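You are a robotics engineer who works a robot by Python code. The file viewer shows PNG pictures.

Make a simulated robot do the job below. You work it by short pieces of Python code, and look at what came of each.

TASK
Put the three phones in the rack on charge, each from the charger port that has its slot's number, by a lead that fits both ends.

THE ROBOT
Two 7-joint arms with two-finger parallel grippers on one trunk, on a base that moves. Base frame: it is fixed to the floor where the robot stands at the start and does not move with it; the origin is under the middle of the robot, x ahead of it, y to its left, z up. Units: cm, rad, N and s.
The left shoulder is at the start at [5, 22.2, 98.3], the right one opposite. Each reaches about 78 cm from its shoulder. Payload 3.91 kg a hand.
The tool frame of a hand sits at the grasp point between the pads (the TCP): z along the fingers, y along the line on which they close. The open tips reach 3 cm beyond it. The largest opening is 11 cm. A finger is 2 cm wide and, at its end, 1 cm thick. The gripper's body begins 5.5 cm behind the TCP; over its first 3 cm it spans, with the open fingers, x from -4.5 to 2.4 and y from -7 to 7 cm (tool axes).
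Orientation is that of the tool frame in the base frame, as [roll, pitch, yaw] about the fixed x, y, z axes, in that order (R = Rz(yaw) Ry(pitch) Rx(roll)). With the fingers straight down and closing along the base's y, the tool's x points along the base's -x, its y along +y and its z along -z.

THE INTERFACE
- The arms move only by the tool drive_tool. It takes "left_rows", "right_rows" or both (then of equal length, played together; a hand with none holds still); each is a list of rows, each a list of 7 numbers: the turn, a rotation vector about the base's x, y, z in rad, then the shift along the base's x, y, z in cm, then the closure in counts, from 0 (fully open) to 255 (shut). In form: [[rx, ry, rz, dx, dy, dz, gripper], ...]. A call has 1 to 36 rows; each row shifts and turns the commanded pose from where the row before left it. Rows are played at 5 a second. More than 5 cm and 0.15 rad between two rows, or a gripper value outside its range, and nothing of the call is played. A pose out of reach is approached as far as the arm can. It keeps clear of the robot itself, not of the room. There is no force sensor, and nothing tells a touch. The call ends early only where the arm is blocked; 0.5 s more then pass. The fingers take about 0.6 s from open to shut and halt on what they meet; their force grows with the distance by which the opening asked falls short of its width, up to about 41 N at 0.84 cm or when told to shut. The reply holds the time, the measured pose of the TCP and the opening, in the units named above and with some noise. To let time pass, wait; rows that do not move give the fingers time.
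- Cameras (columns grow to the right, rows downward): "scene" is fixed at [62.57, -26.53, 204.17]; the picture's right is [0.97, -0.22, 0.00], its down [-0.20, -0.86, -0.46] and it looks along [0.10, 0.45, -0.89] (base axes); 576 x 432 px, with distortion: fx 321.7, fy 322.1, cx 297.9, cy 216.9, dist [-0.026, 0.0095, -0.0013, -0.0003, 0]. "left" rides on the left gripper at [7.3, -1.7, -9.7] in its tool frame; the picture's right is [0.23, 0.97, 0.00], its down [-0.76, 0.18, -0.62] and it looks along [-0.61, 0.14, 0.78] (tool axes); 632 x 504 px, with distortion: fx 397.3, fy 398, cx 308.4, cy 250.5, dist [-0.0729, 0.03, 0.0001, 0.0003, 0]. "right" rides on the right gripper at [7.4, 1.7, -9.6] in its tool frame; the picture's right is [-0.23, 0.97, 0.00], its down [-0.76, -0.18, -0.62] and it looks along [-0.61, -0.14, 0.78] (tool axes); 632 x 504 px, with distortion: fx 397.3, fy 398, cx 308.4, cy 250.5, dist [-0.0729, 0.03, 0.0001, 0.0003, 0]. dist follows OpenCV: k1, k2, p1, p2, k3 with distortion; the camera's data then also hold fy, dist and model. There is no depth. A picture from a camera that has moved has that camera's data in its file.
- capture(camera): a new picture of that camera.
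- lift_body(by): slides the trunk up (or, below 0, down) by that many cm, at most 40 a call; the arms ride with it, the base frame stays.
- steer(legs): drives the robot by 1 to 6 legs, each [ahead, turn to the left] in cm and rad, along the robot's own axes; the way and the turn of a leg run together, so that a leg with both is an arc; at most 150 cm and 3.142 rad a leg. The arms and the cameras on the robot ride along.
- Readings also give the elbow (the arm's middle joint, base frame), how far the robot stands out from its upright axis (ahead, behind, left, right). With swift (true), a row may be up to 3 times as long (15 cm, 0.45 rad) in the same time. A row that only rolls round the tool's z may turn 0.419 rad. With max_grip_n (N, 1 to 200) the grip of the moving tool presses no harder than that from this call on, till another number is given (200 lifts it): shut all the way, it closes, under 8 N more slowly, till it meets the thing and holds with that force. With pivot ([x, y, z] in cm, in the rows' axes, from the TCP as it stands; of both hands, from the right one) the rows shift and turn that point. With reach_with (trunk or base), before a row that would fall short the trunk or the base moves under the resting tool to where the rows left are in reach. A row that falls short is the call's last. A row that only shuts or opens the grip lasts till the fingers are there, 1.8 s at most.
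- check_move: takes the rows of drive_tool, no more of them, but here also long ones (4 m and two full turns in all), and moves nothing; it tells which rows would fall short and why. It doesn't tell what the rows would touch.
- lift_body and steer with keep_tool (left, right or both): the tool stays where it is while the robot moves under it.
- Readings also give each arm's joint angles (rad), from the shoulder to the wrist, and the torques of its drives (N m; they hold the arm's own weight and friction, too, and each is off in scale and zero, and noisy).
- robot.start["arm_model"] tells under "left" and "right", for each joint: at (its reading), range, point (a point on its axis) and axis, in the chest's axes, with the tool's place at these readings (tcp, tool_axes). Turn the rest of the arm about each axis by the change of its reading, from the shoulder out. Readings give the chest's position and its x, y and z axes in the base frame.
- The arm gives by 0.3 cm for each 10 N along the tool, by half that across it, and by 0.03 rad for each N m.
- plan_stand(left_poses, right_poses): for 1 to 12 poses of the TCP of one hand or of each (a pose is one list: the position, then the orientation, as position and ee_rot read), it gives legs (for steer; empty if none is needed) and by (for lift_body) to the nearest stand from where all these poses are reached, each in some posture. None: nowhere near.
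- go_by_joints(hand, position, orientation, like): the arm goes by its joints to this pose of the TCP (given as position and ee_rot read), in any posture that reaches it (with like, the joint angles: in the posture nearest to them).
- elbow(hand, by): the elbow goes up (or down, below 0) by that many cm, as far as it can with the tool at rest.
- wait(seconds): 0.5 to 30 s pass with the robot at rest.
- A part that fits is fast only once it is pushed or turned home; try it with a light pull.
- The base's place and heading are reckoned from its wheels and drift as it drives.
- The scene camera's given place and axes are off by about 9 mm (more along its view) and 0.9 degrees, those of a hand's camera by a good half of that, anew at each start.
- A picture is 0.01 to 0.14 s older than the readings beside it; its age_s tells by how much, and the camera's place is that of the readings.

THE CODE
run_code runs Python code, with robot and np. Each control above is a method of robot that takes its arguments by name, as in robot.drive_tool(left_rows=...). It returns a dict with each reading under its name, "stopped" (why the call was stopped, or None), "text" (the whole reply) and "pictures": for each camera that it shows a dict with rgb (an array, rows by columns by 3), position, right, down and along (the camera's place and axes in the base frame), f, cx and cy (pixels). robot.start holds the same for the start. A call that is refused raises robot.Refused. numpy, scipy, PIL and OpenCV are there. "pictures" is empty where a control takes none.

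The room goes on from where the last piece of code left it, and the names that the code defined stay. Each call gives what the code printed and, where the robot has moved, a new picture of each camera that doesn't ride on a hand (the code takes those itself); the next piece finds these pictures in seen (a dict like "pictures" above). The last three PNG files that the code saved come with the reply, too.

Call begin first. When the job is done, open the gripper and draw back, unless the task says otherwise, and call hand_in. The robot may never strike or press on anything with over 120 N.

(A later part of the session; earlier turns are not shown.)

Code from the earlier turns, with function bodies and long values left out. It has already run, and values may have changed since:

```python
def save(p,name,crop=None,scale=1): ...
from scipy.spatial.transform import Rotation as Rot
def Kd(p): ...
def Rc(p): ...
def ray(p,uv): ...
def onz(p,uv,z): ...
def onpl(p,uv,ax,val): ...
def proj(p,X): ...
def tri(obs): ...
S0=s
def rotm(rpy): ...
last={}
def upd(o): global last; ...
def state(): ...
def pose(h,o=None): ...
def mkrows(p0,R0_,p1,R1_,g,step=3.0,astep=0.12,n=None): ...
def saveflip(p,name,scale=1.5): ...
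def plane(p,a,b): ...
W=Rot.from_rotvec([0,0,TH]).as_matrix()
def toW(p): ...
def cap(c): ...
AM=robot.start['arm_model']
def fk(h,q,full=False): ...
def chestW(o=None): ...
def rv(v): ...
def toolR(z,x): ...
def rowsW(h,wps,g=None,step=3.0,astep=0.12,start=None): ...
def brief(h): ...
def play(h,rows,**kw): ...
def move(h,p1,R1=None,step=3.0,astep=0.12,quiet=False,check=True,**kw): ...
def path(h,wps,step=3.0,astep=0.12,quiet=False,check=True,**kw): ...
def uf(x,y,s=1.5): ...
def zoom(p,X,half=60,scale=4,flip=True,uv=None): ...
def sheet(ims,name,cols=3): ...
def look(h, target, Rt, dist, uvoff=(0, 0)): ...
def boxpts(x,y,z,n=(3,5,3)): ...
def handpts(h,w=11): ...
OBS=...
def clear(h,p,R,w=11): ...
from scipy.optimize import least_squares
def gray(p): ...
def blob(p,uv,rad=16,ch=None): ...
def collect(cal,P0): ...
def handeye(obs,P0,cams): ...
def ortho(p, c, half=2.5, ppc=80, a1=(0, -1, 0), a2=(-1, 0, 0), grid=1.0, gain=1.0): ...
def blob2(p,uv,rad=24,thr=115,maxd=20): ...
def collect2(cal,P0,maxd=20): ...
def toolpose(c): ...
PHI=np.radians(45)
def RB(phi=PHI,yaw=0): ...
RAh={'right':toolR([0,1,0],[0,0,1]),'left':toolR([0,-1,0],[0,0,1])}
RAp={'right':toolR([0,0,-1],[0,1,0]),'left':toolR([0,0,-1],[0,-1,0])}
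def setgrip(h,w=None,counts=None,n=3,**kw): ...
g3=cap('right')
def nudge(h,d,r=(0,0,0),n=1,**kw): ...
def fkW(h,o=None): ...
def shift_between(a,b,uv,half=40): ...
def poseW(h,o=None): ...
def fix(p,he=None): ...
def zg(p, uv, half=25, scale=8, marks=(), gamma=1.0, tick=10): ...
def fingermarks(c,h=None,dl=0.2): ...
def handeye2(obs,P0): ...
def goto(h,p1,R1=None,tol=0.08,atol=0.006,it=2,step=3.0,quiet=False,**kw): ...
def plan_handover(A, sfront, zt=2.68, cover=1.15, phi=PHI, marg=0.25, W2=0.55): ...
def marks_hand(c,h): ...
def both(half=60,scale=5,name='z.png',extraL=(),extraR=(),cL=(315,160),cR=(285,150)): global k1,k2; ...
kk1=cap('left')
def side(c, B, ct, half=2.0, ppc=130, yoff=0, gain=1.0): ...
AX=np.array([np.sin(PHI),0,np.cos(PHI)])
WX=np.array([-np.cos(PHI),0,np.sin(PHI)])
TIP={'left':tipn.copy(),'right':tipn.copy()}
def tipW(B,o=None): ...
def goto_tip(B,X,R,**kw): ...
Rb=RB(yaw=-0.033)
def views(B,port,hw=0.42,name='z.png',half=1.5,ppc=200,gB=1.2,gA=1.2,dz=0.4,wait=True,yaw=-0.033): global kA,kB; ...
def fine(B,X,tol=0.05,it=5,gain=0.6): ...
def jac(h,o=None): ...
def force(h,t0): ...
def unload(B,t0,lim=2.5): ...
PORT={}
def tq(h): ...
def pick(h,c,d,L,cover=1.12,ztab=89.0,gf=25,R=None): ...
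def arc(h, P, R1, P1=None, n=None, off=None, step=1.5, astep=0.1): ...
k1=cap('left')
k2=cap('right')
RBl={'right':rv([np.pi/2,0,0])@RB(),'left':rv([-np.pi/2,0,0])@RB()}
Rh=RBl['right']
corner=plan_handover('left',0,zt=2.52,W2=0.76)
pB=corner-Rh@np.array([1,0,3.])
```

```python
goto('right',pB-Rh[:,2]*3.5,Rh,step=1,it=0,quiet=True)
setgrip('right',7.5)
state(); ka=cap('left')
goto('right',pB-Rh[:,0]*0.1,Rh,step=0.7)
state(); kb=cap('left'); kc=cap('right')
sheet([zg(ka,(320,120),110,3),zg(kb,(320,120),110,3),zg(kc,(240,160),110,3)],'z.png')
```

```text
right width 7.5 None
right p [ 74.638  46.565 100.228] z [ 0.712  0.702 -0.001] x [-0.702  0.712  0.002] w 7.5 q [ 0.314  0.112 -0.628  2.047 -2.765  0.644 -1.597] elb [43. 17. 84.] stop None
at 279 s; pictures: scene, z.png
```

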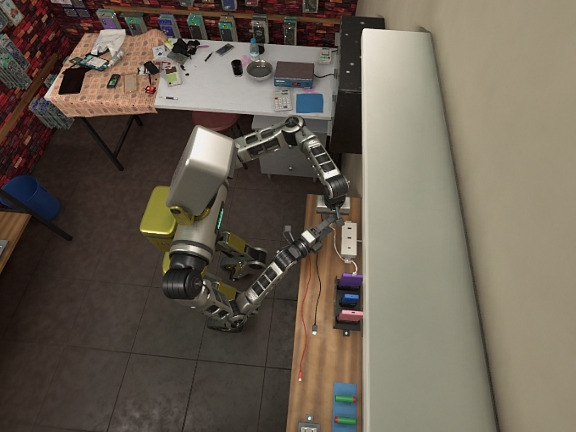

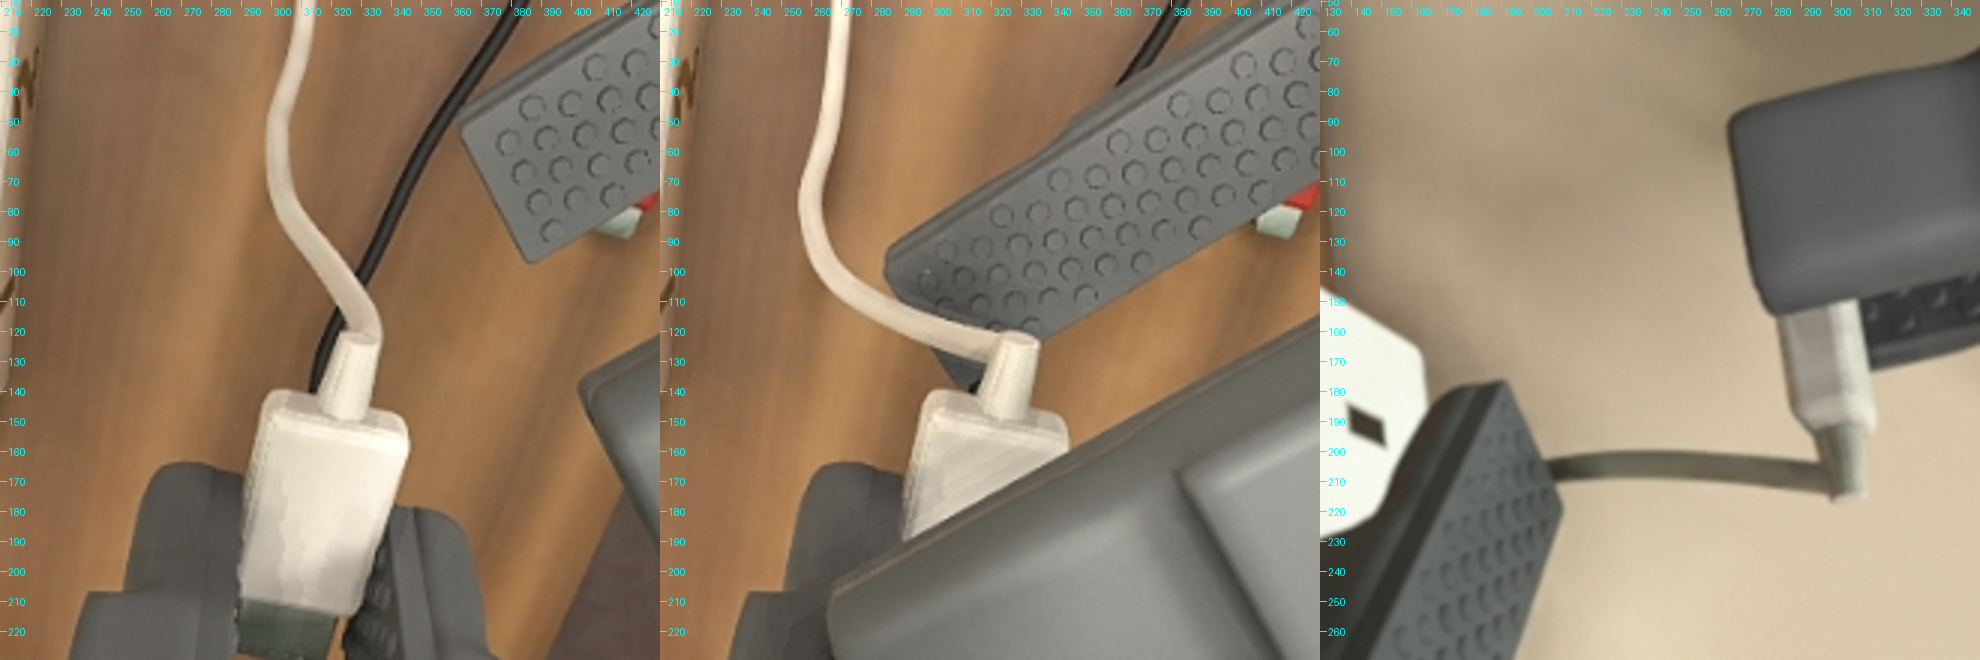

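```python
goto('right',pB-Rh[:,2]*5,Rh,step=1,it=0,quiet=True)
TL=0.45
RA2=rv([TL,0,0])@RAp['left']
ok=arc('left',corner,RA2,[76,53,99])
if not ok:
    o=upd(robot.elbow(hand='left',by=8)); brief('left')
    ok=arc('left',corner,RA2,[76,53,99])
state(); k1=cap('left'); save(k1,'l.png',None,1.3)
```

```text
left p [ 76.044  52.474 101.371] z [-0.003  0.44  -0.898] x [-0.004 -0.898 -0.44 ] w 1.53 q [ 1.976  0.248 -1.946  1.424  1.801 -1.789  2.66 ] elb [ 61.  69. 123.] stop None
at 283 s; pictures: scene, l.png
```

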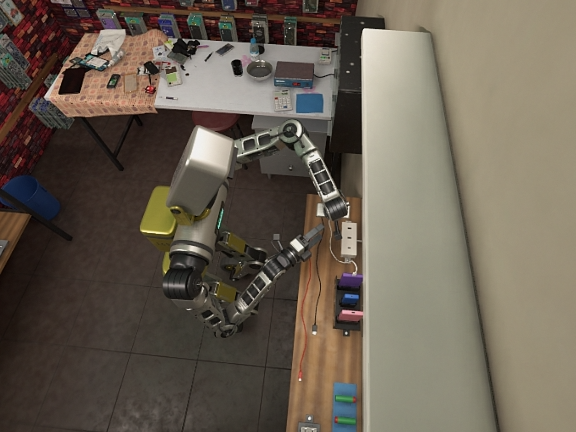

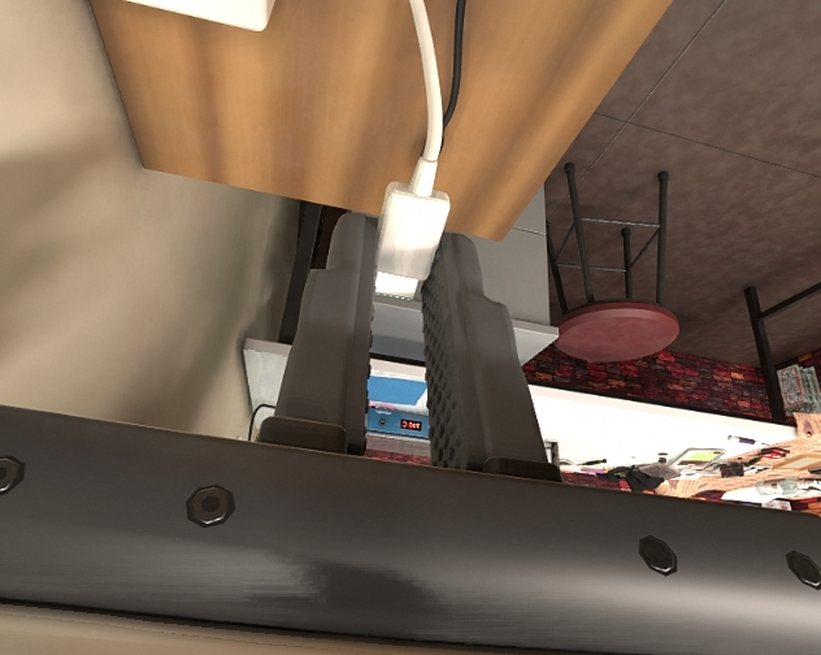

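```python
def corner_of(A,zt,W2,marg=0.25):
    p,R=poseW(A); return p+R@np.array([1-W2+marg,0,zt])
def RBfor(A,B):
    # B's orientation from A's: plug axis a=-xA, B closes along zA
    R=poseW(A)[1]; a=-R[:,0]; w=R[:,1]*np.sign(R[0,1]); z=a*np.cos(PHI)+w*np.sin(PHI); x=a*np.sin(PHI)-w*np.cos(PHI); return toolR(z,x)
goto('left',poseW('left')[0]+np.array([0,0,3.5]),RA2,step=1)
corner=corner_of('left',2.54,0.76); Rh=RBfor('left','right'); pB=corner-Rh@np.array([1,0,3.]); print(corner,clear('right',pB-Rh[:,2]*5,Rh,4))
setgrip('right',3.5)
assert goto('right',pB-Rh[:,2]*5,Rh,step=1.5,it=0)
assert goto('right',pB,Rh,step=0.7)
both(75,5,extraL=[corner],extraR=[corner],cL=(320,140),cR=(280,170)); brief('left')
```

```text
left p [ 76.186  52.577 105.035] z [ 0.004  0.438 -0.899] x [ 0.002 -0.899 -0.438] w 1.53 q [ 2.068  0.234 -1.981  1.396  1.874 -1.798  2.616] elb [ 60.  68. 126.] stop None
[ 76.197  53.249 102.537] {'bench': 2.1}
right width 3.47 None
right p [71.17  47.436 99.561] z [0.703 0.636 0.317] x [-0.711  0.636  0.301] w 3.47 q [ 0.077  0.04  -0.639  1.988 -2.435  0.159 -1.831] elb [37. 20. 83.] stop None
right p [ 74.816  50.733 101.288] z [0.706 0.637 0.311] x [-0.709  0.636  0.306] w 3.47 q [ 0.222 -0.065 -0.656  1.843 -2.662  0.182 -1.6  ] elb [41. 22. 84.] stop None
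left p [ 76.005  52.529 104.838] z [ 0.005  0.437 -0.9  ] x [-0.    -0.9   -0.437] w 1.53 q [ 2.07   0.232 -1.979  1.395  1.876 -1.799  2.615] elb [ 60.  68. 126.] stop None
at 291 s; pictures: scene, z.png
```

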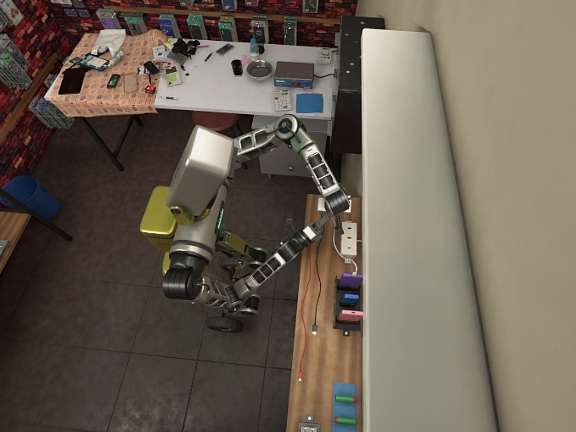

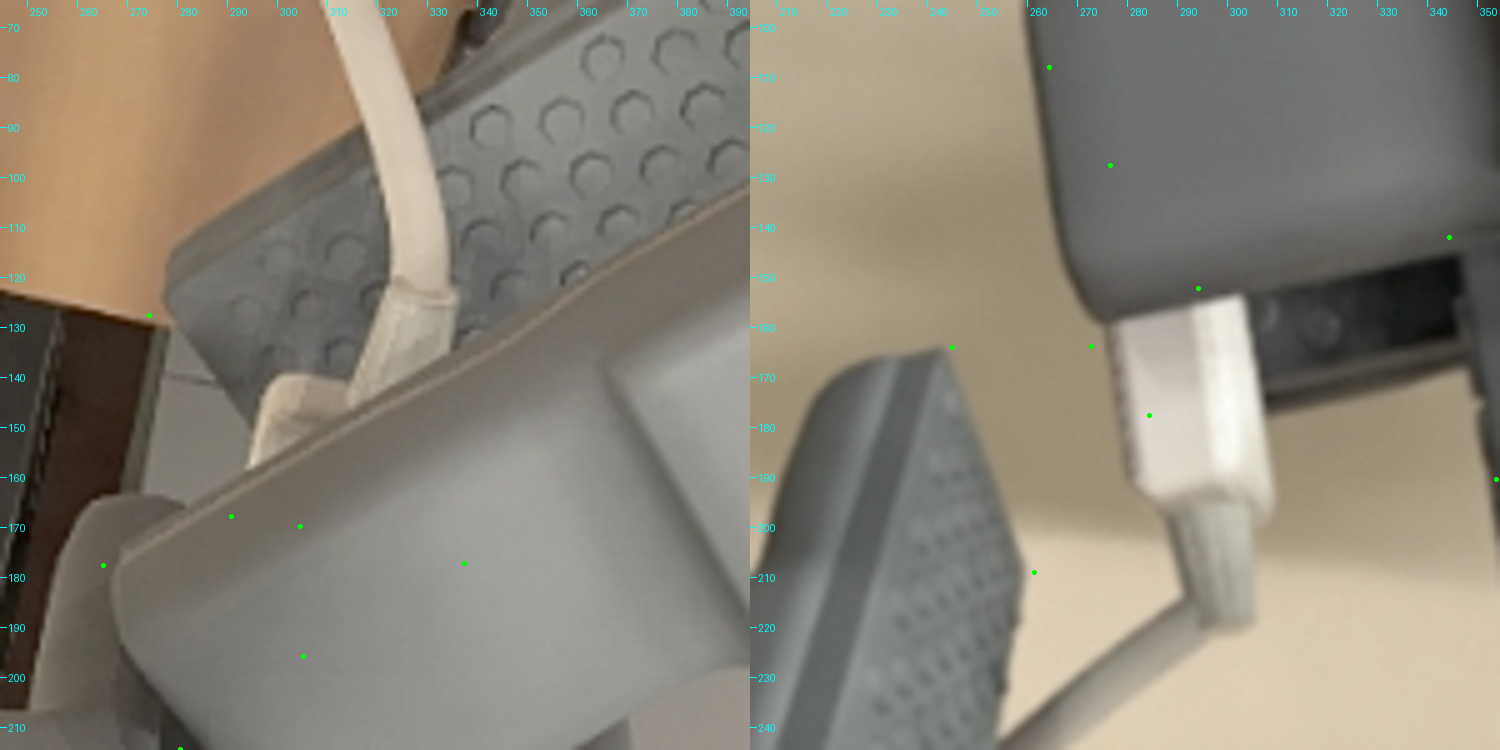

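```python
def transfer(A,B,wlo,whi,aw=3.2):
    setgrip(B,counts=255,n=10,max_grip_n=20)
    state(); global kk1; kk1=cap(B)
    if not (wlo<last[B+'_gripper_width']<whi): print('unexpected width'); return False
    setgrip(A,aw)
    setgrip(B,counts=255,n=3,max_grip_n=200)
    p,R=poseW(A); goto(A,p-R[:,2]*1.5-R[:,0]*0.8,R,step=1,it=0,quiet=True)
    goto(A,p-R[:,2]*5-R[:,0]*2.0,R,step=1.5,it=0)
    return True
corner=corner_of('left',2.57,0.76); pB=corner-Rh@np.array([1,0,3.])
goto('right',pB,Rh,step=0.7)
transfer('left','right',0.62,0.85)
state(); k1=cap('left');k2=cap('right')
sheet([zg(kk1,(290,170),70,4,gamma=1.2),zg(k2,(290,170),70,4,gamma=1.2),zg(k1,(320,90),70,4)],'z.png')
```

```text
right p [ 74.625  50.66  101.105] z [0.705 0.635 0.315] x [-0.709  0.633  0.311] w 3.47 q [ 0.215 -0.059 -0.66   1.845 -2.656  0.169 -1.6  ] elb [40. 23. 84.] stop None
right width 0.69 None
left width 3.19 None
right width 0.69 None
left p [ 76.135  52.168 110.361] z [-0.002  0.436 -0.9  ] x [-0.005 -0.9   -0.436] w 3.19 q [ 2.203  0.175 -2.037  1.288  2.002 -1.843  2.506] elb [ 59.  67. 129.] stop None
at 301 s; pictures: scene, z.png
```

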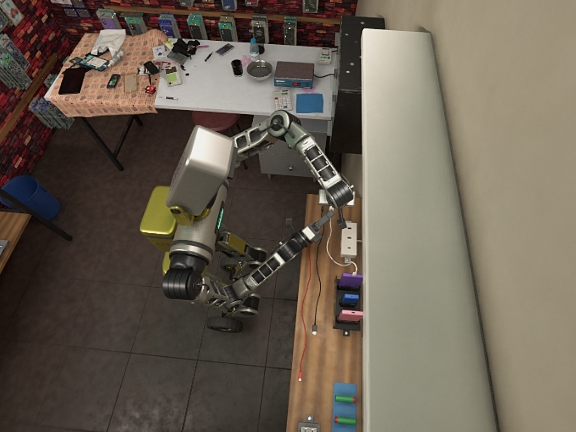

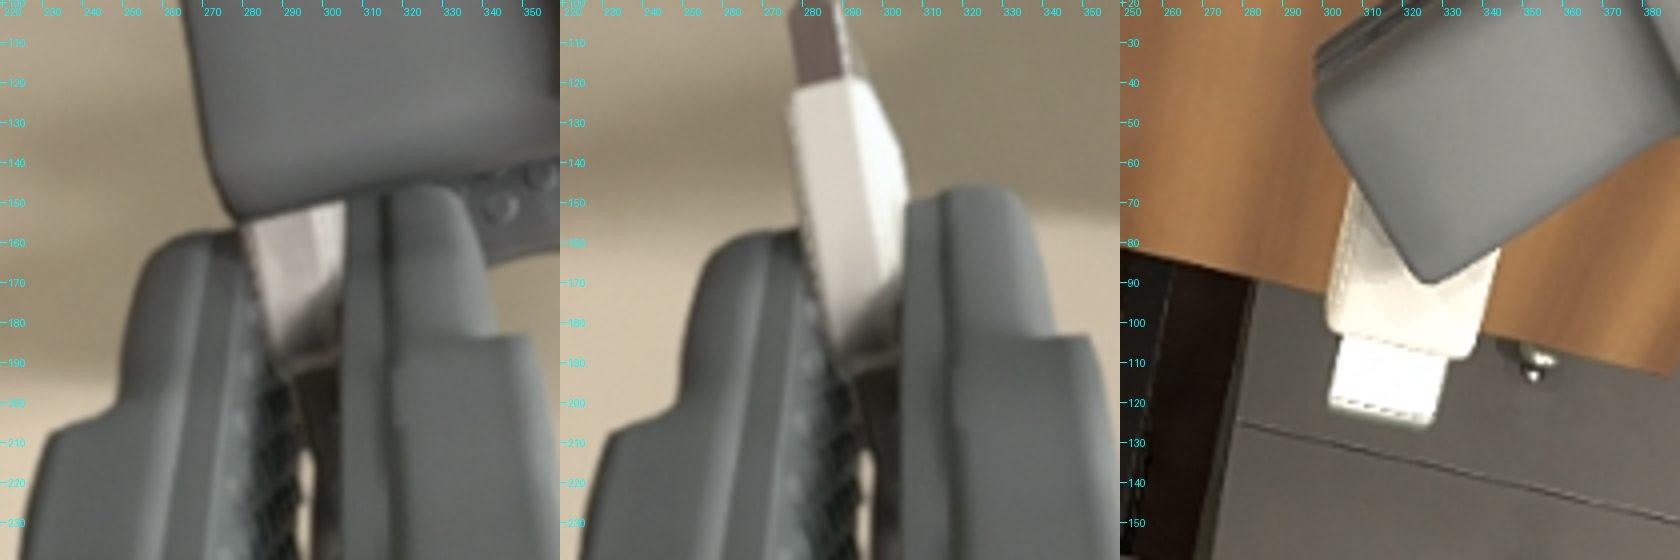

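```python
tipn_A=np.array([1,0,3.])+AX*1.6
im1=side(k1,'right',tipn_A)
assert path('left',[([75,63,110],RAp['left']),([75,66,104],RAh['left'])],step=2)
setgrip('left',7)
TIP['right']=tipn_A.copy()
Rb=RB(yaw=-0.02)
assert arc('right',tipW('right'),Rb,[77,51,98])
assert goto('left',[75.5,62,99],rv([-0.3,0,0])@RAh['left'],it=0)
state(); k1=cap('left');k2=cap('right'); save(k1,'l.png',None,1.3); saveflip(k2,'r.png',1.3)
sheet([im1,side(k1,'right',tipn_A)],'z.png')
```

```text
STOPPED stopped in row 14 (left hand): the arm was blocked; the commanded pose is now the measured one
left p [ 73.997  61.47  108.032] z [-0.017 -0.592 -0.806] x [-0.048 -0.805  0.592] w 3.19 q [ 2.025  1.042 -1.819  1.655  2.33  -1.335  2.126] elb [ 50.  88. 119.] stop stopped in row 14 (left hand): the arm was blocked; the commanded pose is now the measured one
Traceback (most recent call last):
  File "code63", line 4, in <module>
    assert path('left',[([75,63,110],RAp['left']),([75,66,104],RAh['left'])],step=2)
           ~~~~^^^^^^^^^^^^^^^^^^^^^^^^^^^^^^^^^^^^^^^^^^^^^^^^^^^^^^^^^^^^^^^^^^^^^
AssertionError
at 305 s; pictures: scene
```

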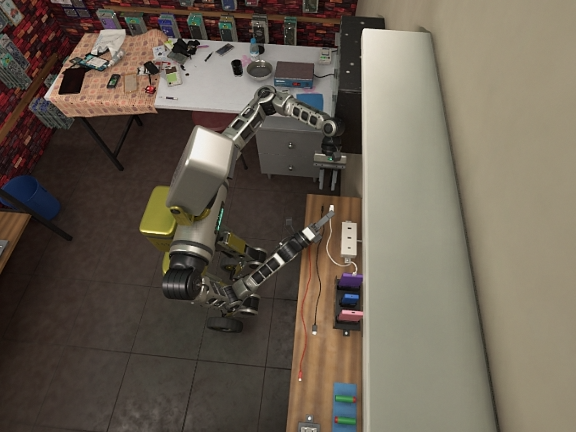

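```python
print(last['text'])
SW=dict(S0)
for k in('position','right','down','along'): SW[k]=W.T@np.array(S0[k],float)
SW['fixed']=True; SW['id']=-1
G=fix(g3)
for xy in [(548,68),(668,40),(690,268),(585,283)]:
    print(xy,onpl(G,(xy[0]/1.5,xy[1]/1.5),0,89.6))
p,R,pts,axs=fk('left',last['left_joint angles'],True); c,Rch=chestW(); print((Rch@pts.T).T+c)
save(seen['scene'],'s.png',(220,0,400,240),4)
save(g3,'r.png',(300,0,520,260),3)
```

```text
time_s: 304.9
left_position: [89.35, 35.88, 108.1]
left_ee_rot: [-3.124, -0.633, -1.939]
left_gripper_width: 3.19
left_joint angles: [2.025, 1.042, -1.819, 1.655, 2.33, -1.335, 2.126]
left_joint torques: [10.27, -3.02, 6.12, -1.6, 0.44, 0.28, -0.02]
left_elbow: [74.64, 68.43, 119.15]
right_position: [86.56, 25.04, 101.07]
right_ee_rot: [1.234, -0.315, 2.09]
right_gripper_width: 0.69
right_joint angles: [0.206, -0.066, -0.656, 1.845, -2.665, 0.169, -1.604]
right_joint torques: [9.2, -5.1, 0.14, 5.61, 0.09, -1.03, 0.2]
right_elbow: [45.22, 9.26, 83.91]
left joints allow a turn about the tool's z of: [5.236, -1.047]
trunk travel left (down, up): [-36.6, 11.7]
robot x, y, heading: [39.8, 31.61, -0.348]
stands out: [50.6, 29.3, 53.5, 29.3]
chest position: [39.76, 31.33, 112.34]
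chest axes: [[0.9397, -0.3421, -0.0001], [0.3421, 0.9397, 0.0], [0.0001, -0.0001, 1.0]]
stopped in row 14 (left hand): the arm was blocked; the commanded pose is now the measured one
(548, 68) [ 89.6   266.945 159.591]
(668, 40) [ 89.6    73.93  133.901]
(690, 268) [ 89.6    75.973 104.655]
(585, 283) [ 89.6   260.564  67.731]
[[ 33.864  57.572 112.34 ]
 [ 34.109  64.008 112.34 ]
 [ 38.442  71.562 114.313]
 [ 50.251  88.13  119.216]
 [ 58.705  84.28  120.851]
 [ 74.301  72.707 123.35 ]
 [ 74.216  69.457 118.914]]
at 305 s; pictures: s.png, r.png
```

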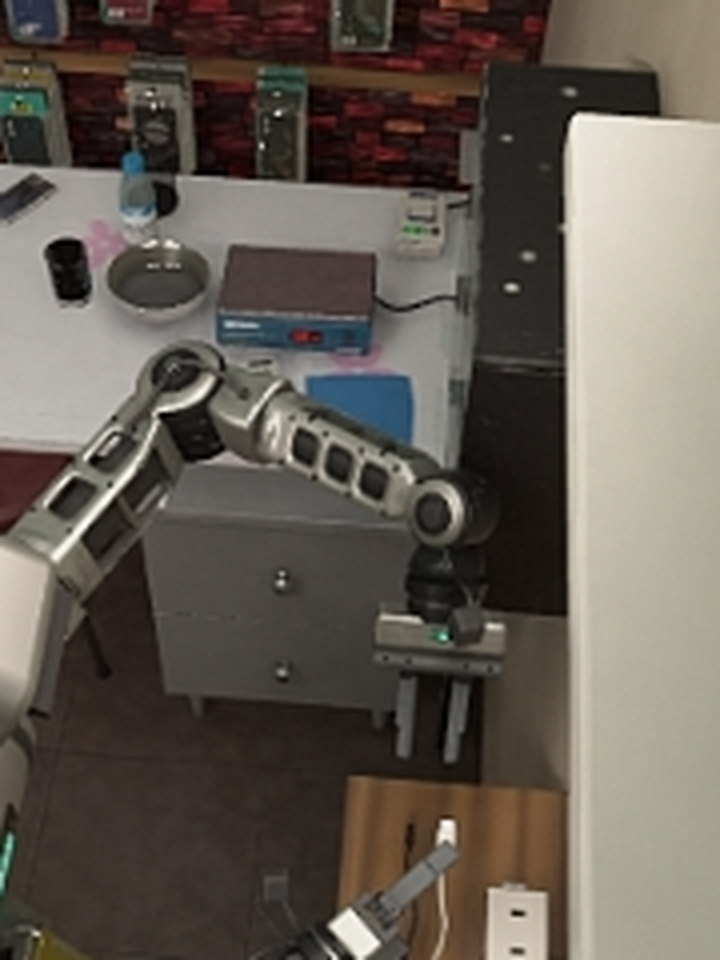

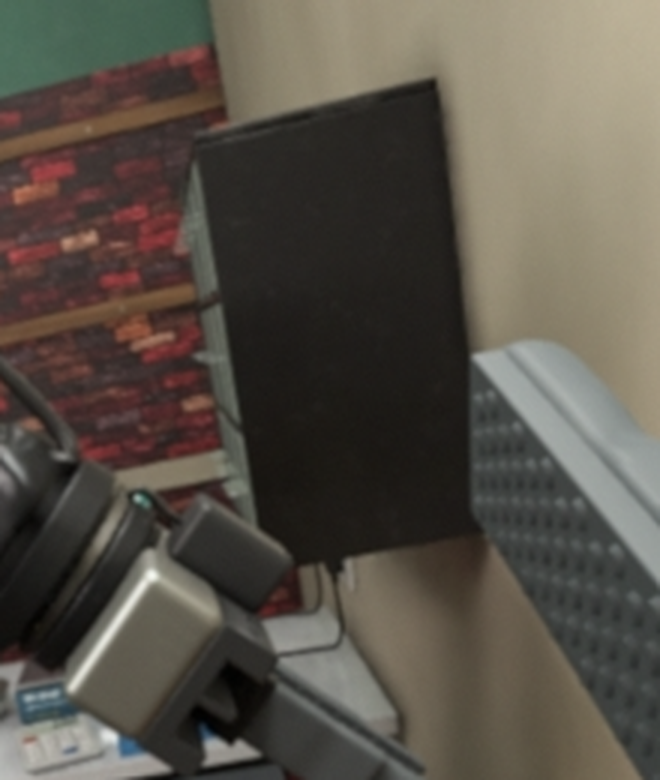

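```python
print(tri([(G,(548/1.5,68/1.5)),(SW,(220+474/4,358/4))]))
print(tri([(G,(300+256/3,570/3)),(SW,(220+452/4,606/4))]))
p,R=poseW('left')
goto('left',p+np.array([-3,-1,1]),R,step=0.7,it=0)
goto('left',p+np.array([-8,-1,2]),R,step=1.5,it=0)
state(); brief('right'); k2=cap('right'); print(last['robot x, y, heading'],chestW())
sheet([zg(k2,(290,150),70,4,gamma=1.2)],'z.png')
save(seen['scene'],'s.png',(300,0,400,200),4)
```

```text
(array([ 74.069,  75.945, 134.236]), [0.65, 0.65])
(array([ 74.147,  75.107, 105.529]), [0.34, 0.34])
left p [ 71.087  60.46  109.102] z [-0.014 -0.592 -0.805] x [-0.049 -0.804  0.592] w 3.19 q [ 2.063  1.094 -1.796  1.782  2.321 -1.323  2.218] elb [ 49.  89. 119.] stop None
left p [ 65.987  60.317 110.1  ] z [-0.015 -0.592 -0.806] x [-0.045 -0.805  0.592] w 3.19 q [ 2.117  1.211 -1.756  1.977  2.318 -1.335  2.339] elb [ 46.  91. 118.] stop None
right p [ 74.762  50.505 101.127] z [0.712 0.627 0.315] x [-0.702  0.641  0.311] w 0.69 q [ 0.206 -0.07  -0.656  1.843 -2.667  0.168 -1.606] elb [40. 23. 84.] stop None
[39.77, 31.6, -0.348] (array([ 28.23 ,  41.972, 112.34 ]), array([[ 0.999,  0.038,  0.   ],
       [-0.038,  0.999,  0.   ],
       [ 0.   ,  0.   ,  1.   ]]))
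at 308 s; pictures: scene, z.png, s.png
```

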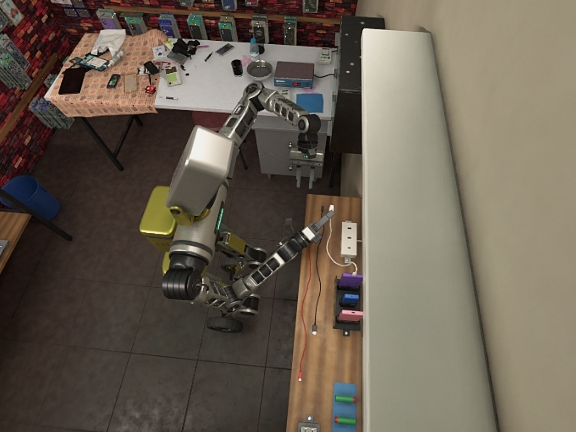

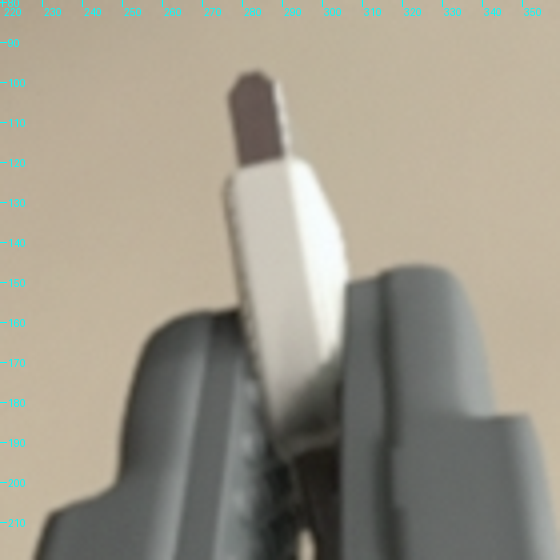

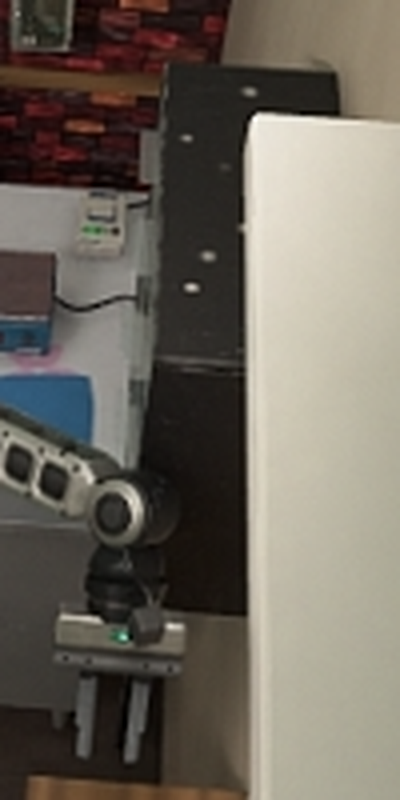

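```python
OBS['cabinet']=([72.5,75,104],[92,140,136])
def dbox(P,k):
    lo,hi=OBS[k]; d=np.maximum(np.array(lo)-P,P-np.array(hi))
    return np.where((d>0).any(1),np.linalg.norm(np.maximum(d,0),axis=1),d.max(1))
def armclear(h,wr=None):
    p,R,pts,axs=fk(h,last[h+'_joint angles'],True); c,Rch=chestW(); Q=(Rch@pts.T).T+c
    w=Q[5] if wr is None else wr
    P=np.vstack([np.linspace(Q[1],Q[3],6),np.linspace(Q[3],w,10)])
    return {k:round(float(dbox(P,k).min()-6),1) for k in('cabinet','wall','shelf','bench','purple','pink','rack')}
def path(h,wps,step=3.0,astep=0.12,quiet=False,check=True,minc=0.8,**kw):
    rows=rowsW(h,wps,None,step,astep)
    p,R=poseW(h); worst={}
    for r in rows:
        p=p+W.T@np.array(r[3:6]); R=rv(W.T@np.array(r[:3]))@R
        P=handpts(h,max(last[h+'_gripper_width'],1))@R.T+p
        body=P[(P-p)@R[:,2]<-5]
        for k in('cabinet','wall','shelf','bench','purple','pink','rack','charger'):
            d=min(dbox(P if k in('cabinet','wall','shelf') else body,k).min(),dbox((p-19*R[:,2])[None],k).min()-6)
            worst[k]=min(worst.get(k,99),d)
    bad={k:round(float(v),1) for k,v in worst.items() if v<minc}
    if bad: print('TOO CLOSE',bad); return False
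    if check and len(rows)<=36:
        t=robot.check_move(**{h+'_rows':rows})['text']
        if 'every row is in reach' not in t:
            print('CHECK:',t); return False
    ok=play(h,rows,**kw)
    if not quiet: brief(h)
    ac={k:v for k,v in armclear(h).items() if v<4}
    if ac: print('arm near',ac)
    return ok
tipn_A=np.array([1,0,3.])+AX*1.6
im1=side(k1,'right',tipn_A)
assert path('left',[([62,66,106],rv([-0.9,0,0])@RAp['left'])],step=2,astep=0.08)
print(armclear('left'))
TIP['right']=tipn_A.copy()
Rb=RB(yaw=-0.02)
assert arc('right',tipW('right'),Rb,[78,50,99])
sheet([im1],'z.png')
```

```text
left p [ 62.112  66.244 105.759] z [-0.005 -0.783 -0.622] x [ 0.002 -0.622  0.783] w 3.19 q [ 1.983  1.588 -1.792  2.07   2.442 -1.288  2.051] elb [ 37.  94. 112.] stop None
{'cabinet': 4.3, 'wall': 21.1, 'shelf': 31.3, 'bench': 28.0, 'purple': 51.4, 'pink': 60.0, 'rack': 51.7}
right p [ 76.579  50.032 103.473] z [ 0.703 -0.017 -0.711] x [-0.711  0.013 -0.703] w 0.69 q [ 1.573 -0.047 -1.421  1.593 -2.354  1.716 -1.641] elb [ 62.  22. 113.] stop None
at 314 s; pictures: scene, z.png
```

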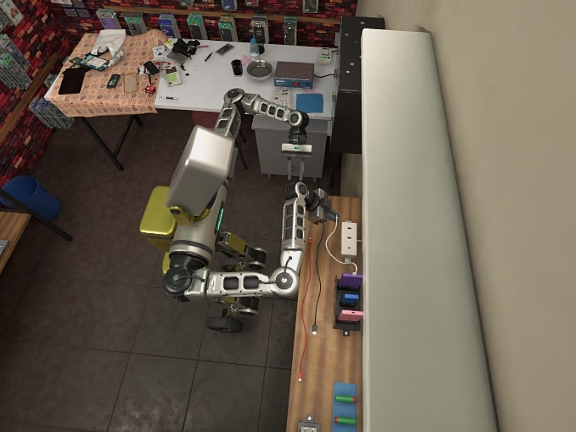

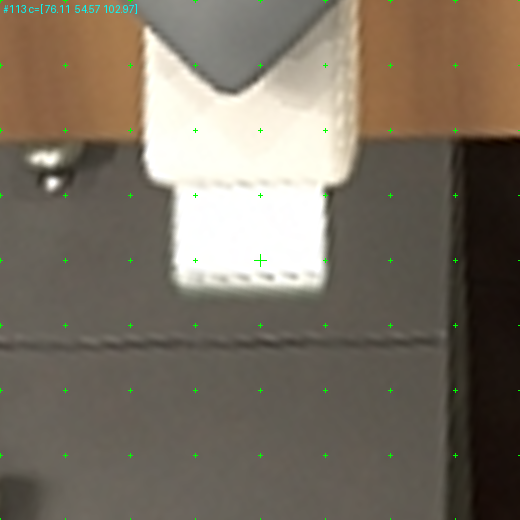

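```python
TIP['right']=tipn_A+AX*0.12-WX*0.05
RoL=rv([0,0,0.25])@rv([-0.1,0,0])@RAh['left']
setgrip('left',7)
assert path('left',[([63,66,97],rv([0,0,0.25])@RAh['left'])],step=2,astep=0.08); print(armclear('left'))
assert goto_tip('right',PORT['p1']+np.array([0,0,3]),Rb,step=1.2)
assert path('left',[([70,66,95],RoL)],step=1.5); print(armclear('left'))
assert path('left',[([75,65,95],RoL)],step=1.5); print(armclear('left'))
state(); k1=cap('left');k2=cap('right'); save(k1,'l.png',None,1.3); saveflip(k2,'r.png',1.3)
```

```text
left width 7.0 None
CHECK: left hand would fall short: row 8, 9 (row 8: joint 3, 5 at its end (1 is at the shoulder); short by 0.7 cm and 0.052 rad; another posture of the arm reaches the last pose; with reach_with the robot looks for a place from which the rows are in reach)
Traceback (most recent call last):
  File "code67", line 5, in <module>
    assert path('left',[([63,66,97],rv([0,0,0.25])@RAh['left'])],step=2,astep=0.08); print(armclear('left'))
           ~~~~^^^^^^^^^^^^^^^^^^^^^^^^^^^^^^^^^^^^^^^^^^^^^^^^^^^^^^^^^^^^^^^^^^^^
AssertionError
at 315 s; pictures: scene
```

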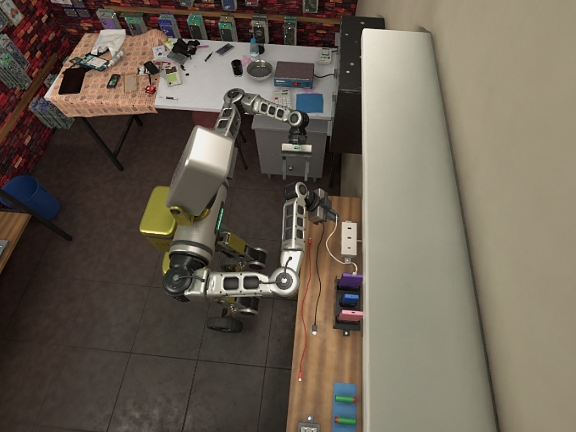

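```python
def ik(h,p,R,q0,q3=None,dz=0):
    c,Rch=chestW(); c=c+np.array([0,0,dz]); pl=Rch.T@(np.array(p)-c); Rl=Rch.T@R; rg=np.array(AM[h]['range'])
    def res(q):
        a,b=fk(h,q); r=list(a-pl)+list(20*Rot.from_matrix(b@Rl.T).as_rotvec())
        return r+([20*(q[2]-q3)] if q3 is not None else list(0.01*(q-q0)))
    s=least_squares(res,np.clip(q0,rg[:,0]+1e-3,rg[:,1]-1e-3),bounds=(rg[:,0],rg[:,1]))
    _,_,pts,_=fk(h,s.x,True); Q=(Rch@pts.T).T+c
    return s.x,np.linalg.norm(s.fun[:6]),Q
for pit in(-0.1,-0.25):
  Rt=rv([0,0,0.25])@rv([pit,0,0])@RAh['left']
  for q3 in(-1.8,-1.4,-1.0,-0.6):
    q,e,Q=ik('left',[78,62,93.5],Rt,np.array([1,.9,-1,1.6,2.7,-1,1.6]),q3)
    P_=np.linspace(Q[3],Q[5],10); print(pit,q,round(e,2),Q[3].round(0),Q[5].round(0),round(dbox(P_,'cabinet').min()-6,1))
```

```text
-0.1 [ 1.345  1.177 -1.655  1.621  2.862 -0.781  1.485] 8.62 [ 48.  90. 109.] [ 73.  79. 101.] -2.9
-0.1 [ 1.002  1.065 -1.271  1.43   2.862 -0.983  1.395] 5.58 [ 49.  89. 104.] [75. 80. 97.] 0.2
-0.1 [ 0.719  0.983 -0.939  1.37   2.862 -1.064  1.334] 2.16 [ 48.  87. 100.] [75. 80. 93.] 4.1
-0.1 [ 0.476  0.894 -0.6    1.405  2.731 -1.077  1.396] 0.0 [45. 86. 96.] [73. 80. 92.] 6.2
-0.25 [ 1.305  1.167 -1.605  1.609  2.862 -0.8    1.481] 11.23 [ 48.  90. 109.] [ 73.  79. 101.] -2.9
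-0.25 [ 0.952  0.988 -1.194  1.316  2.862 -1.105  1.355] 7.61 [ 50.  87. 103.] [77. 80. 95.] 1.1
-0.25 [ 0.699  0.885 -0.877  1.242  2.862 -1.198  1.297] 3.8 [49. 86. 98.] [76. 80. 91.] 5.5
-0.25 [ 0.458  0.834 -0.6    1.332  2.861 -1.15   1.279] 0.0 [46. 85. 94.] [73. 80. 89.] 8.7
at 315 s; pictures: none, as the robot has not moved
```

```python
Yz=rv([0,0,0.25])
assert path('left',[([64,66,97],Yz@rv([0.35,0,0])@RAh['left'])],step=2,astep=0.08); print(armclear('left'))
o=upd(robot.elbow(hand='left',by=-12)); brief('left'); print(armclear('left'))
assert goto_tip('right',PORT['p1']+np.array([0,0,3]),Rb,step=1.2)
RoL=Yz@RAh['left']
assert path('left',[([68,66,94.5],RoL)],step=1.5,astep=0.08); print(armclear('left'))
assert path('left',[([73,65,94],RoL)],step=1.5); print(armclear('left'))
state(); k1=cap('left');k2=cap('right'); save(k1,'l.png',None,1.3); saveflip(k2,'r.png',1.3)
```

```text
left p [63.914 66.019 96.895] z [ 0.237 -0.908 -0.346] x [ 0.084 -0.336  0.938] w 7.0 q [ 1.773  1.696 -2.061  2.089  2.709 -0.826  1.566] elb [ 33.  94. 111.] stop None
{'cabinet': 7.1, 'wall': 23.9, 'shelf': 45.6, 'bench': 17.5, 'purple': 52.3, 'pink': 60.0, 'rack': 49.9}
left p [63.892 65.999 96.831] z [ 0.235 -0.908 -0.347] x [ 0.086 -0.336  0.938] w 7.0 q [ 2.244  1.758 -2.47   2.089  2.58  -0.873  1.681] elb [ 33.  94. 108.] stop None
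{'cabinet': 7.1, 'wall': 23.9, 'shelf': 45.7, 'bench': 17.5, 'purple': 52.2, 'pink': 60.0, 'rack': 49.9}
right p [83.175 52.518 97.164] z [ 0.709 -0.013 -0.705] x [-0.705  0.016 -0.709] w 0.69 q [ 1.501 -0.154 -1.529  1.244 -2.429  1.452 -1.726] elb [ 61.  25. 110.] stop None
CHECK: left hand would fall short: row 2, 3, 4, 5 (row 2: joint 3, 5 at its end (1 is at the shoulder); short by 0.6 cm and 0.035 rad; another posture of the arm reaches the last pose; with reach_with the robot looks for a place from which the rows are in reach)
Traceback (most recent call last):
  File "code69", line 7, in <module>
    assert path('left',[([68,66,94.5],RoL)],step=1.5,astep=0.08); print(armclear('left'))
           ~~~~^^^^^^^^^^^^^^^^^^^^^^^^^^^^^^^^^^^^^^^^^^^^^^^^^
AssertionError
at 322 s; pictures: scene
```

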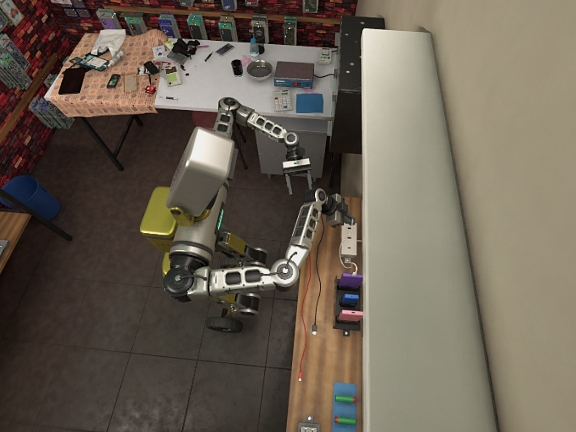

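```python
o=upd(robot.elbow(hand='left',by=8)); brief('left')
assert path('left',[([61,60,97],Yz@rv([0.35,0,0])@RAh['left'])],step=1.5,astep=0.08)
o=upd(robot.elbow(hand='left',by=-20)); brief('left'); print(armclear('left'))
```

```text
left p [63.753 66.032 96.742] z [ 0.237 -0.907 -0.348] x [ 0.083 -0.338  0.938] w 7.0 q [ 1.41   1.67  -1.766  2.077  2.786 -0.796  1.464] elb [ 34.  94. 112.] stop None
left p [61.13  59.892 97.342] z [ 0.229 -0.912 -0.34 ] x [ 0.08  -0.33   0.941] w 7.0 q [ 1.368  1.649 -1.752  2.292  2.709 -0.578  1.555] elb [ 35.  94. 112.] stop None
left p [61.16  60.033 97.129] z [ 0.231 -0.912 -0.339] x [ 0.083 -0.328  0.941] w 7.0 q [ 1.806  1.679 -2.124  2.302  2.615 -0.616  1.681] elb [ 34.  94. 110.] stop None
{'cabinet': 9.7, 'wall': 26.5, 'shelf': 46.3, 'bench': 15.5, 'purple': 47.8, 'pink': 58.2, 'rack': 45.6}
at 328 s; pictures: scene
```

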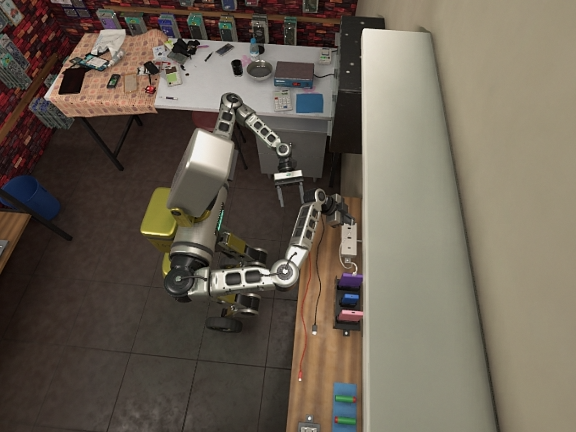

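```python
q0=np.array(last['left_joint angles']); c,Rch=chestW()
Rt=Yz@rv([0.2,0,0])@RAh['left']; pt=np.array([61,64,98.])
for q3 in(-1.0,-0.7,-0.4):
    q,e,Q=ik('left',pt,Rt,np.array([.6,1.2,-.7,2.1,2.5,-.8,1.6]),q3); print(q,round(e,2),Q[3].round(0),Q[5].round(0))
q,e,Q=ik('left',pt,Rt,np.array([.6,1.2,-.7,2.1,2.5,-.8,1.6]),-0.55); qlow=q
for t in np.linspace(0,1,6):
    p_,R_,pts,_=fk('left',q0+(q-q0)*t,True); print((Rch@p_+c).round(1),(Rch@pts[5]+c).round(1),(Rch@pts[3]+c).round(1))
```

```text
[ 0.691  1.689 -1.019  2.179  2.862 -0.764  1.479] 3.45 [ 35.  94. 114.] [ 59.  81. 105.]
[ 0.386  1.644 -0.715  2.133  2.862 -0.793  1.477] 4.02 [ 36.  94. 113.] [ 60.  80. 104.]
[ 0.069  1.574 -0.401  2.077  2.862 -0.843  1.455] 4.28 [ 37.  94. 111.] [ 61.  81. 103.]
[61.2 60.  97.1] [ 56.8  77.4 103.6] [ 34.   93.8 110.3]
[61.6 61.  97. ] [ 57.5  78.3 103.7] [ 34.3  93.8 111.2]
[62.  61.7 97. ] [ 58.3  79.  103.8] [ 34.9  93.8 111.9]
[62.4 62.1 97.1] [ 59.2  79.5 103.8] [ 35.6  93.8 112.3]
[62.8 62.3 97.3] [ 60.1  79.9 103.7] [ 36.3  93.7 112.4]
[63.3 62.5 97.6] [ 60.9  80.4 103.3] [ 36.8  93.7 112.2]
at 328 s; pictures: none, as the robot has not moved
```

```python
def ikz(h,p,R,q0,ez):
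    c,Rch=chestW(); pl=Rch.T@(np.array(p)-c); Rl=Rch.T@R; rg=np.array(AM[h]['range'])
    def res(q):
        a,b,pts,_=fk(h,q,True); return list(a-pl)+list(20*Rot.from_matrix(b@Rl.T).as_rotvec())+[0.3*(pts[3][2]+c[2]-ez)]
    s=least_squares(res,np.clip(q0,rg[:,0]+1e-3,rg[:,1]-1e-3),bounds=(rg[:,0],rg[:,1]))
    _,_,pts,_=fk(h,s.x,True); return s.x,np.linalg.norm(s.fun[:6]),(Rch@pts.T).T+c
for ez in(104,100,96,92):
    q,e,Q=ikz('left',pt,Rt,np.array([0,1.0,-.3,2.1,2.5,-.8,1.6]),ez); print(q,round(e,2),Q[3].round(0),Q[5].round(0))
for ez in(104,100,96,92):
    q,e,Q=ikz('left',[77,63,94],RoL,np.array([0.5,1.0,-.6,1.4,2.5,-.8,1.6]),ez); print(q,round(e,2),Q[3].round(0),Q[5].round(0))
for ez in(104,100,96,92):
    q,e,Q=ikz('left',[77,63,94],Yz@rv([0.15,0,0])@RAh['left'],np.array([0.5,1.0,-.6,1.4,2.5,-.8,1.6]),ez); print(q,round(e,2),Q[3].round(0),Q[5].round(0))
```

```text
[-0.811  1.215  0.594  2.193  2.586 -0.888  1.664] 0.0 [ 30.  92. 104.] [ 56.  82. 102.]
[-0.619  1.086  0.501  2.193  2.42  -0.98   1.819] 0.0 [ 29.  91. 100.] [ 56.  82. 102.]
[-0.479  0.946  0.469  2.193  2.275 -1.096  1.951] 0.0 [29. 89. 96.] [ 56.  82. 102.]
[-0.358  0.791  0.471  2.193  2.143 -1.24   2.066] 0.0 [30. 86. 92.] [ 56.  82. 102.]
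[ 0.643  1.091 -0.869  1.511  2.862 -0.982  1.371] 0.44 [ 45.  89. 100.] [72. 81. 95.]
[ 0.614  1.075 -0.837  1.503  2.862 -0.991  1.363] 0.03 [ 45.  89. 100.] [72. 81. 94.]
[ 0.432  0.954 -0.512  1.502  2.609 -1.054  1.532] 0.0 [44. 87. 96.] [72. 81. 94.]
[ 0.329  0.784 -0.231  1.502  2.339 -1.171  1.697] 0.0 [44. 84. 92.] [72. 81. 94.]
[ 0.869  1.17  -1.136  1.559  2.862 -0.908  1.408] 0.04 [ 46.  90. 104.] [72. 81. 97.]
[ 0.601  1.085 -0.745  1.558  2.621 -0.966  1.572] 0.0 [ 45.  89. 100.] [72. 81. 97.]
[ 0.429  0.949 -0.428  1.559  2.372 -1.067  1.73 ] 0.0 [44. 87. 96.] [72. 81. 97.]
[ 0.346  0.772 -0.171  1.559  2.129 -1.215  1.862] 0.0 [44. 84. 92.] [72. 81. 97.]
at 328 s; pictures: none, as the robot has not moved
```

```python
pt=np.array([60,64,100.]); Rt=Yz@rv([0.3,0,0])@RAh['left']
q,e,Q=ikz('left',pt,Rt,np.array([-.5,1.0,.4,2.1,2.3,-1,1.9]),100); qlow=q; print(q,e)
for t in np.linspace(0,1,9):
    p_,R_,pts,_=fk('left',q0+(q-q0)*t,True); P_=handpts('left',7)@(Rch@R_).T+Rch@p_+c
    print((Rch@p_+c).round(1),(Rch@pts[5]+c).round(1),(Rch@pts[3]+c).round(1),{k:round(dbox(P_,k).min(),1) for k in('cabinet','bench')})
```

```text
[-0.622  1.074  0.637  2.27   2.303 -1.044  2.029] 3.6353951133763786e-14
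[61.2 60.  97.1] [ 56.8  77.4 103.6] [ 34.   93.8 110.3] {'cabinet': np.float64(7.7), 'bench': np.float64(8.8)}
[60.6 58.6 97.5] [ 58.1  76.  104.9] [ 36.2  93.7 111.2] {'cabinet': np.float64(7.8), 'bench': np.float64(9.6)}
[59.9 56.8 98.1] [ 59.2  74.2 105.7] [ 38.4  93.5 110.7] {'cabinet': np.float64(8.4), 'bench': np.float64(10.2)}
[59.3 55.  98.9] [ 60.   72.6 106. ] [ 39.9  93.1 109.1] {'cabinet': np.float64(7.6), 'bench': np.float64(11.0)}
[59.  54.  99.8] [ 60.3  71.9 106.2] [ 40.4  92.7 106.6] {'cabinet': np.float64(7.0), 'bench': np.float64(11.7)}
[ 59.1  54.2 100.7] [ 60.2  72.4 106.1] [ 39.4  92.3 103.8] {'cabinet': np.float64(7.2), 'bench': np.float64(12.2)}
[ 59.6  56.  101.1] [ 59.6  74.4 105.8] [ 37.   91.9 101.4] {'cabinet': np.float64(8.3), 'bench': np.float64(12.4)}
[ 60.1  59.3 100.8] [ 58.1  77.6 105.5] [ 33.3  91.4 100. ] {'cabinet': np.float64(7.2), 'bench': np.float64(12.0)}
[ 60.  64. 100.] [ 55.5  81.6 105.6] [ 28.8  90.9 100. ] {'cabinet': np.float64(7.8), 'bench': np.float64(11.8)}
at 328 s; pictures: none, as the robot has not moved
```

```python
def byjoints(h,p,R,like):
    o=upd(robot.go_by_joints(hand=h,position=list(map(float,W@np.array(p,float))),orientation=list(map(float,Rot.from_matrix(W@R).as_euler('xyz'))),like=list(map(float,like)))); brief(h); return o['stopped'] is None
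assert byjoints('left',pt,Rt,qlow); print(armclear('left'))
assert path('left',[([66,65,95],RoL)],step=1.5,astep=0.08); print(armclear('left'))
assert path('left',[([72,64,94],RoL)],step=1.2); print(armclear('left'))
state(); k1=cap('left');k2=cap('right'); save(k1,'l.png',None,1.3); saveflip(k2,'r.png',1.3)
```

```text
left p [60.009 64.118 99.843] z [ 0.238 -0.926 -0.294] x [ 0.071 -0.286  0.956] w 7.0 q [ 2.386  1.993 -2.421  2.272  2.391 -0.976  1.955] elb [ 29.  92. 102.] stop None
{'cabinet': 11.0, 'wall': 27.8, 'shelf': 45.0, 'bench': 19.5, 'purple': 52.4, 'pink': 59.9, 'rack': 50.4}
CHECK: left hand would fall short: row 4, 5, 6 (row 4: joint 3, 5 at its end (1 is at the shoulder); short by 1.2 cm and 0.052 rad; another posture of the arm reaches the last pose; with reach_with the robot looks for a place from which the rows are in reach)
Traceback (most recent call last):
  File "code74", line 5, in <module>
    assert path('left',[([66,65,95],RoL)],step=1.5,astep=0.08); print(armclear('left'))
           ~~~~^^^^^^^^^^^^^^^^^^^^^^^^^^^^^^^^^^^^^^^^^^^^^^^
AssertionError
at 334 s; pictures: scene
```

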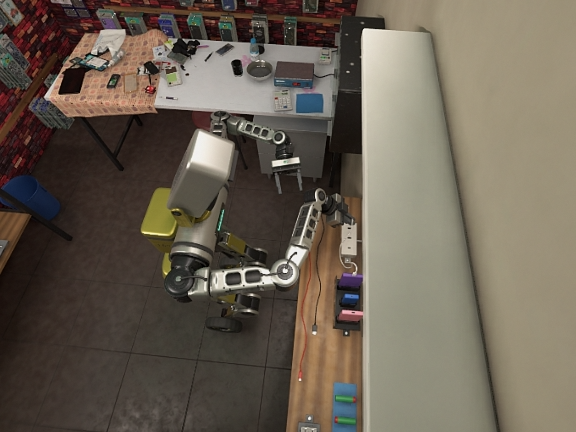

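```python
Rt=rv([0,0,-0.2])@rv([0.5,0,0])@RAh['left']; wr=np.array([63,70,106.]); pt=wr+19*Rt[:,2]; print(pt)
assert path('left',[(pt,Rt)],step=1.5,astep=0.08)
print(armclear('left'))
```

```text
[59.687 53.658 96.891]
left p [59.609 53.566 97.083] z [-0.176 -0.86  -0.48 ] x [-0.091 -0.471  0.877] w 7.0 q [ 1.874  1.262 -2.135  2.203  2.613 -0.775  1.693] elb [ 46.  92. 114.] stop None
{'cabinet': 4.8, 'wall': 20.4, 'shelf': 41.2, 'bench': 14.5, 'purple': 38.7, 'pink': 49.3, 'rack': 37.4}
at 336 s; pictures: scene
```

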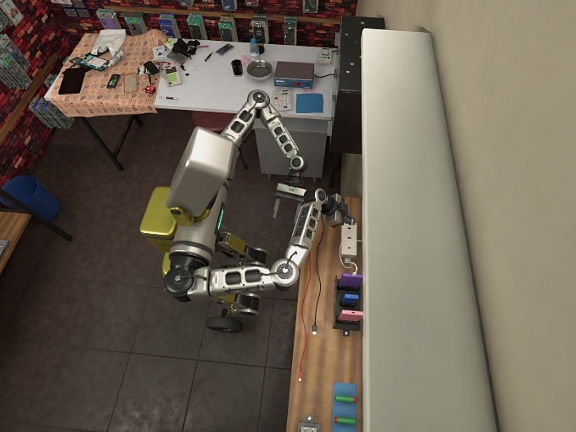

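```python
o=upd(robot.elbow(hand='left',by=-18)); brief('left'); print(armclear('left'))
if last['left_joint angles'][0]<1.0:
    assert path('left',[([63,60,95],rv([0.15,0,0])@RAh['left'])],step=1.5,astep=0.08); print(armclear('left'))
    assert path('left',[([68,64,94.5],RoL)],step=1.5,astep=0.08); print(armclear('left'))
    state(); k1=cap('left');k2=cap('right'); save(k1,'l.png',None,1.3); saveflip(k2,'r.png',1.3)
```

```text
left p [59.694 53.453 97.175] z [-0.173 -0.86  -0.48 ] x [-0.09  -0.471  0.877] w 7.0 q [ 0.351  0.976 -0.342  2.201  2.002 -1.281  2.21 ] elb [43. 88. 97.] stop None
{'cabinet': 4.9, 'wall': 20.3, 'shelf': 42.0, 'bench': 14.1, 'purple': 38.6, 'pink': 49.2, 'rack': 37.3}
left p [62.953 60.12  94.85 ] z [-0.006 -0.988 -0.152] x [-0.003 -0.152  0.988] w 7.0 q [-0.066  0.918 -0.009  1.97   2.283 -1.251  1.801] elb [36. 87. 94.] stop None
{'cabinet': 5.3, 'wall': 20.3, 'shelf': 50.3, 'bench': 9.6, 'purple': 46.9, 'pink': 57.7, 'rack': 43.7}
left p [67.905 63.898 94.496] z [ 0.253 -0.967  0.005] x [-0.006  0.004  1.   ] w 7.0 q [-0.113  0.806  0.098  1.838  2.334 -1.154  1.719] elb [34. 85. 92.] stop None
{'cabinet': 7.4, 'wall': 20.2, 'shelf': 51.1, 'bench': 10.0, 'purple': 50.1, 'pink': 60.0, 'rack': 46.6}
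at 342 s; pictures: scene, l.png, r.png
```

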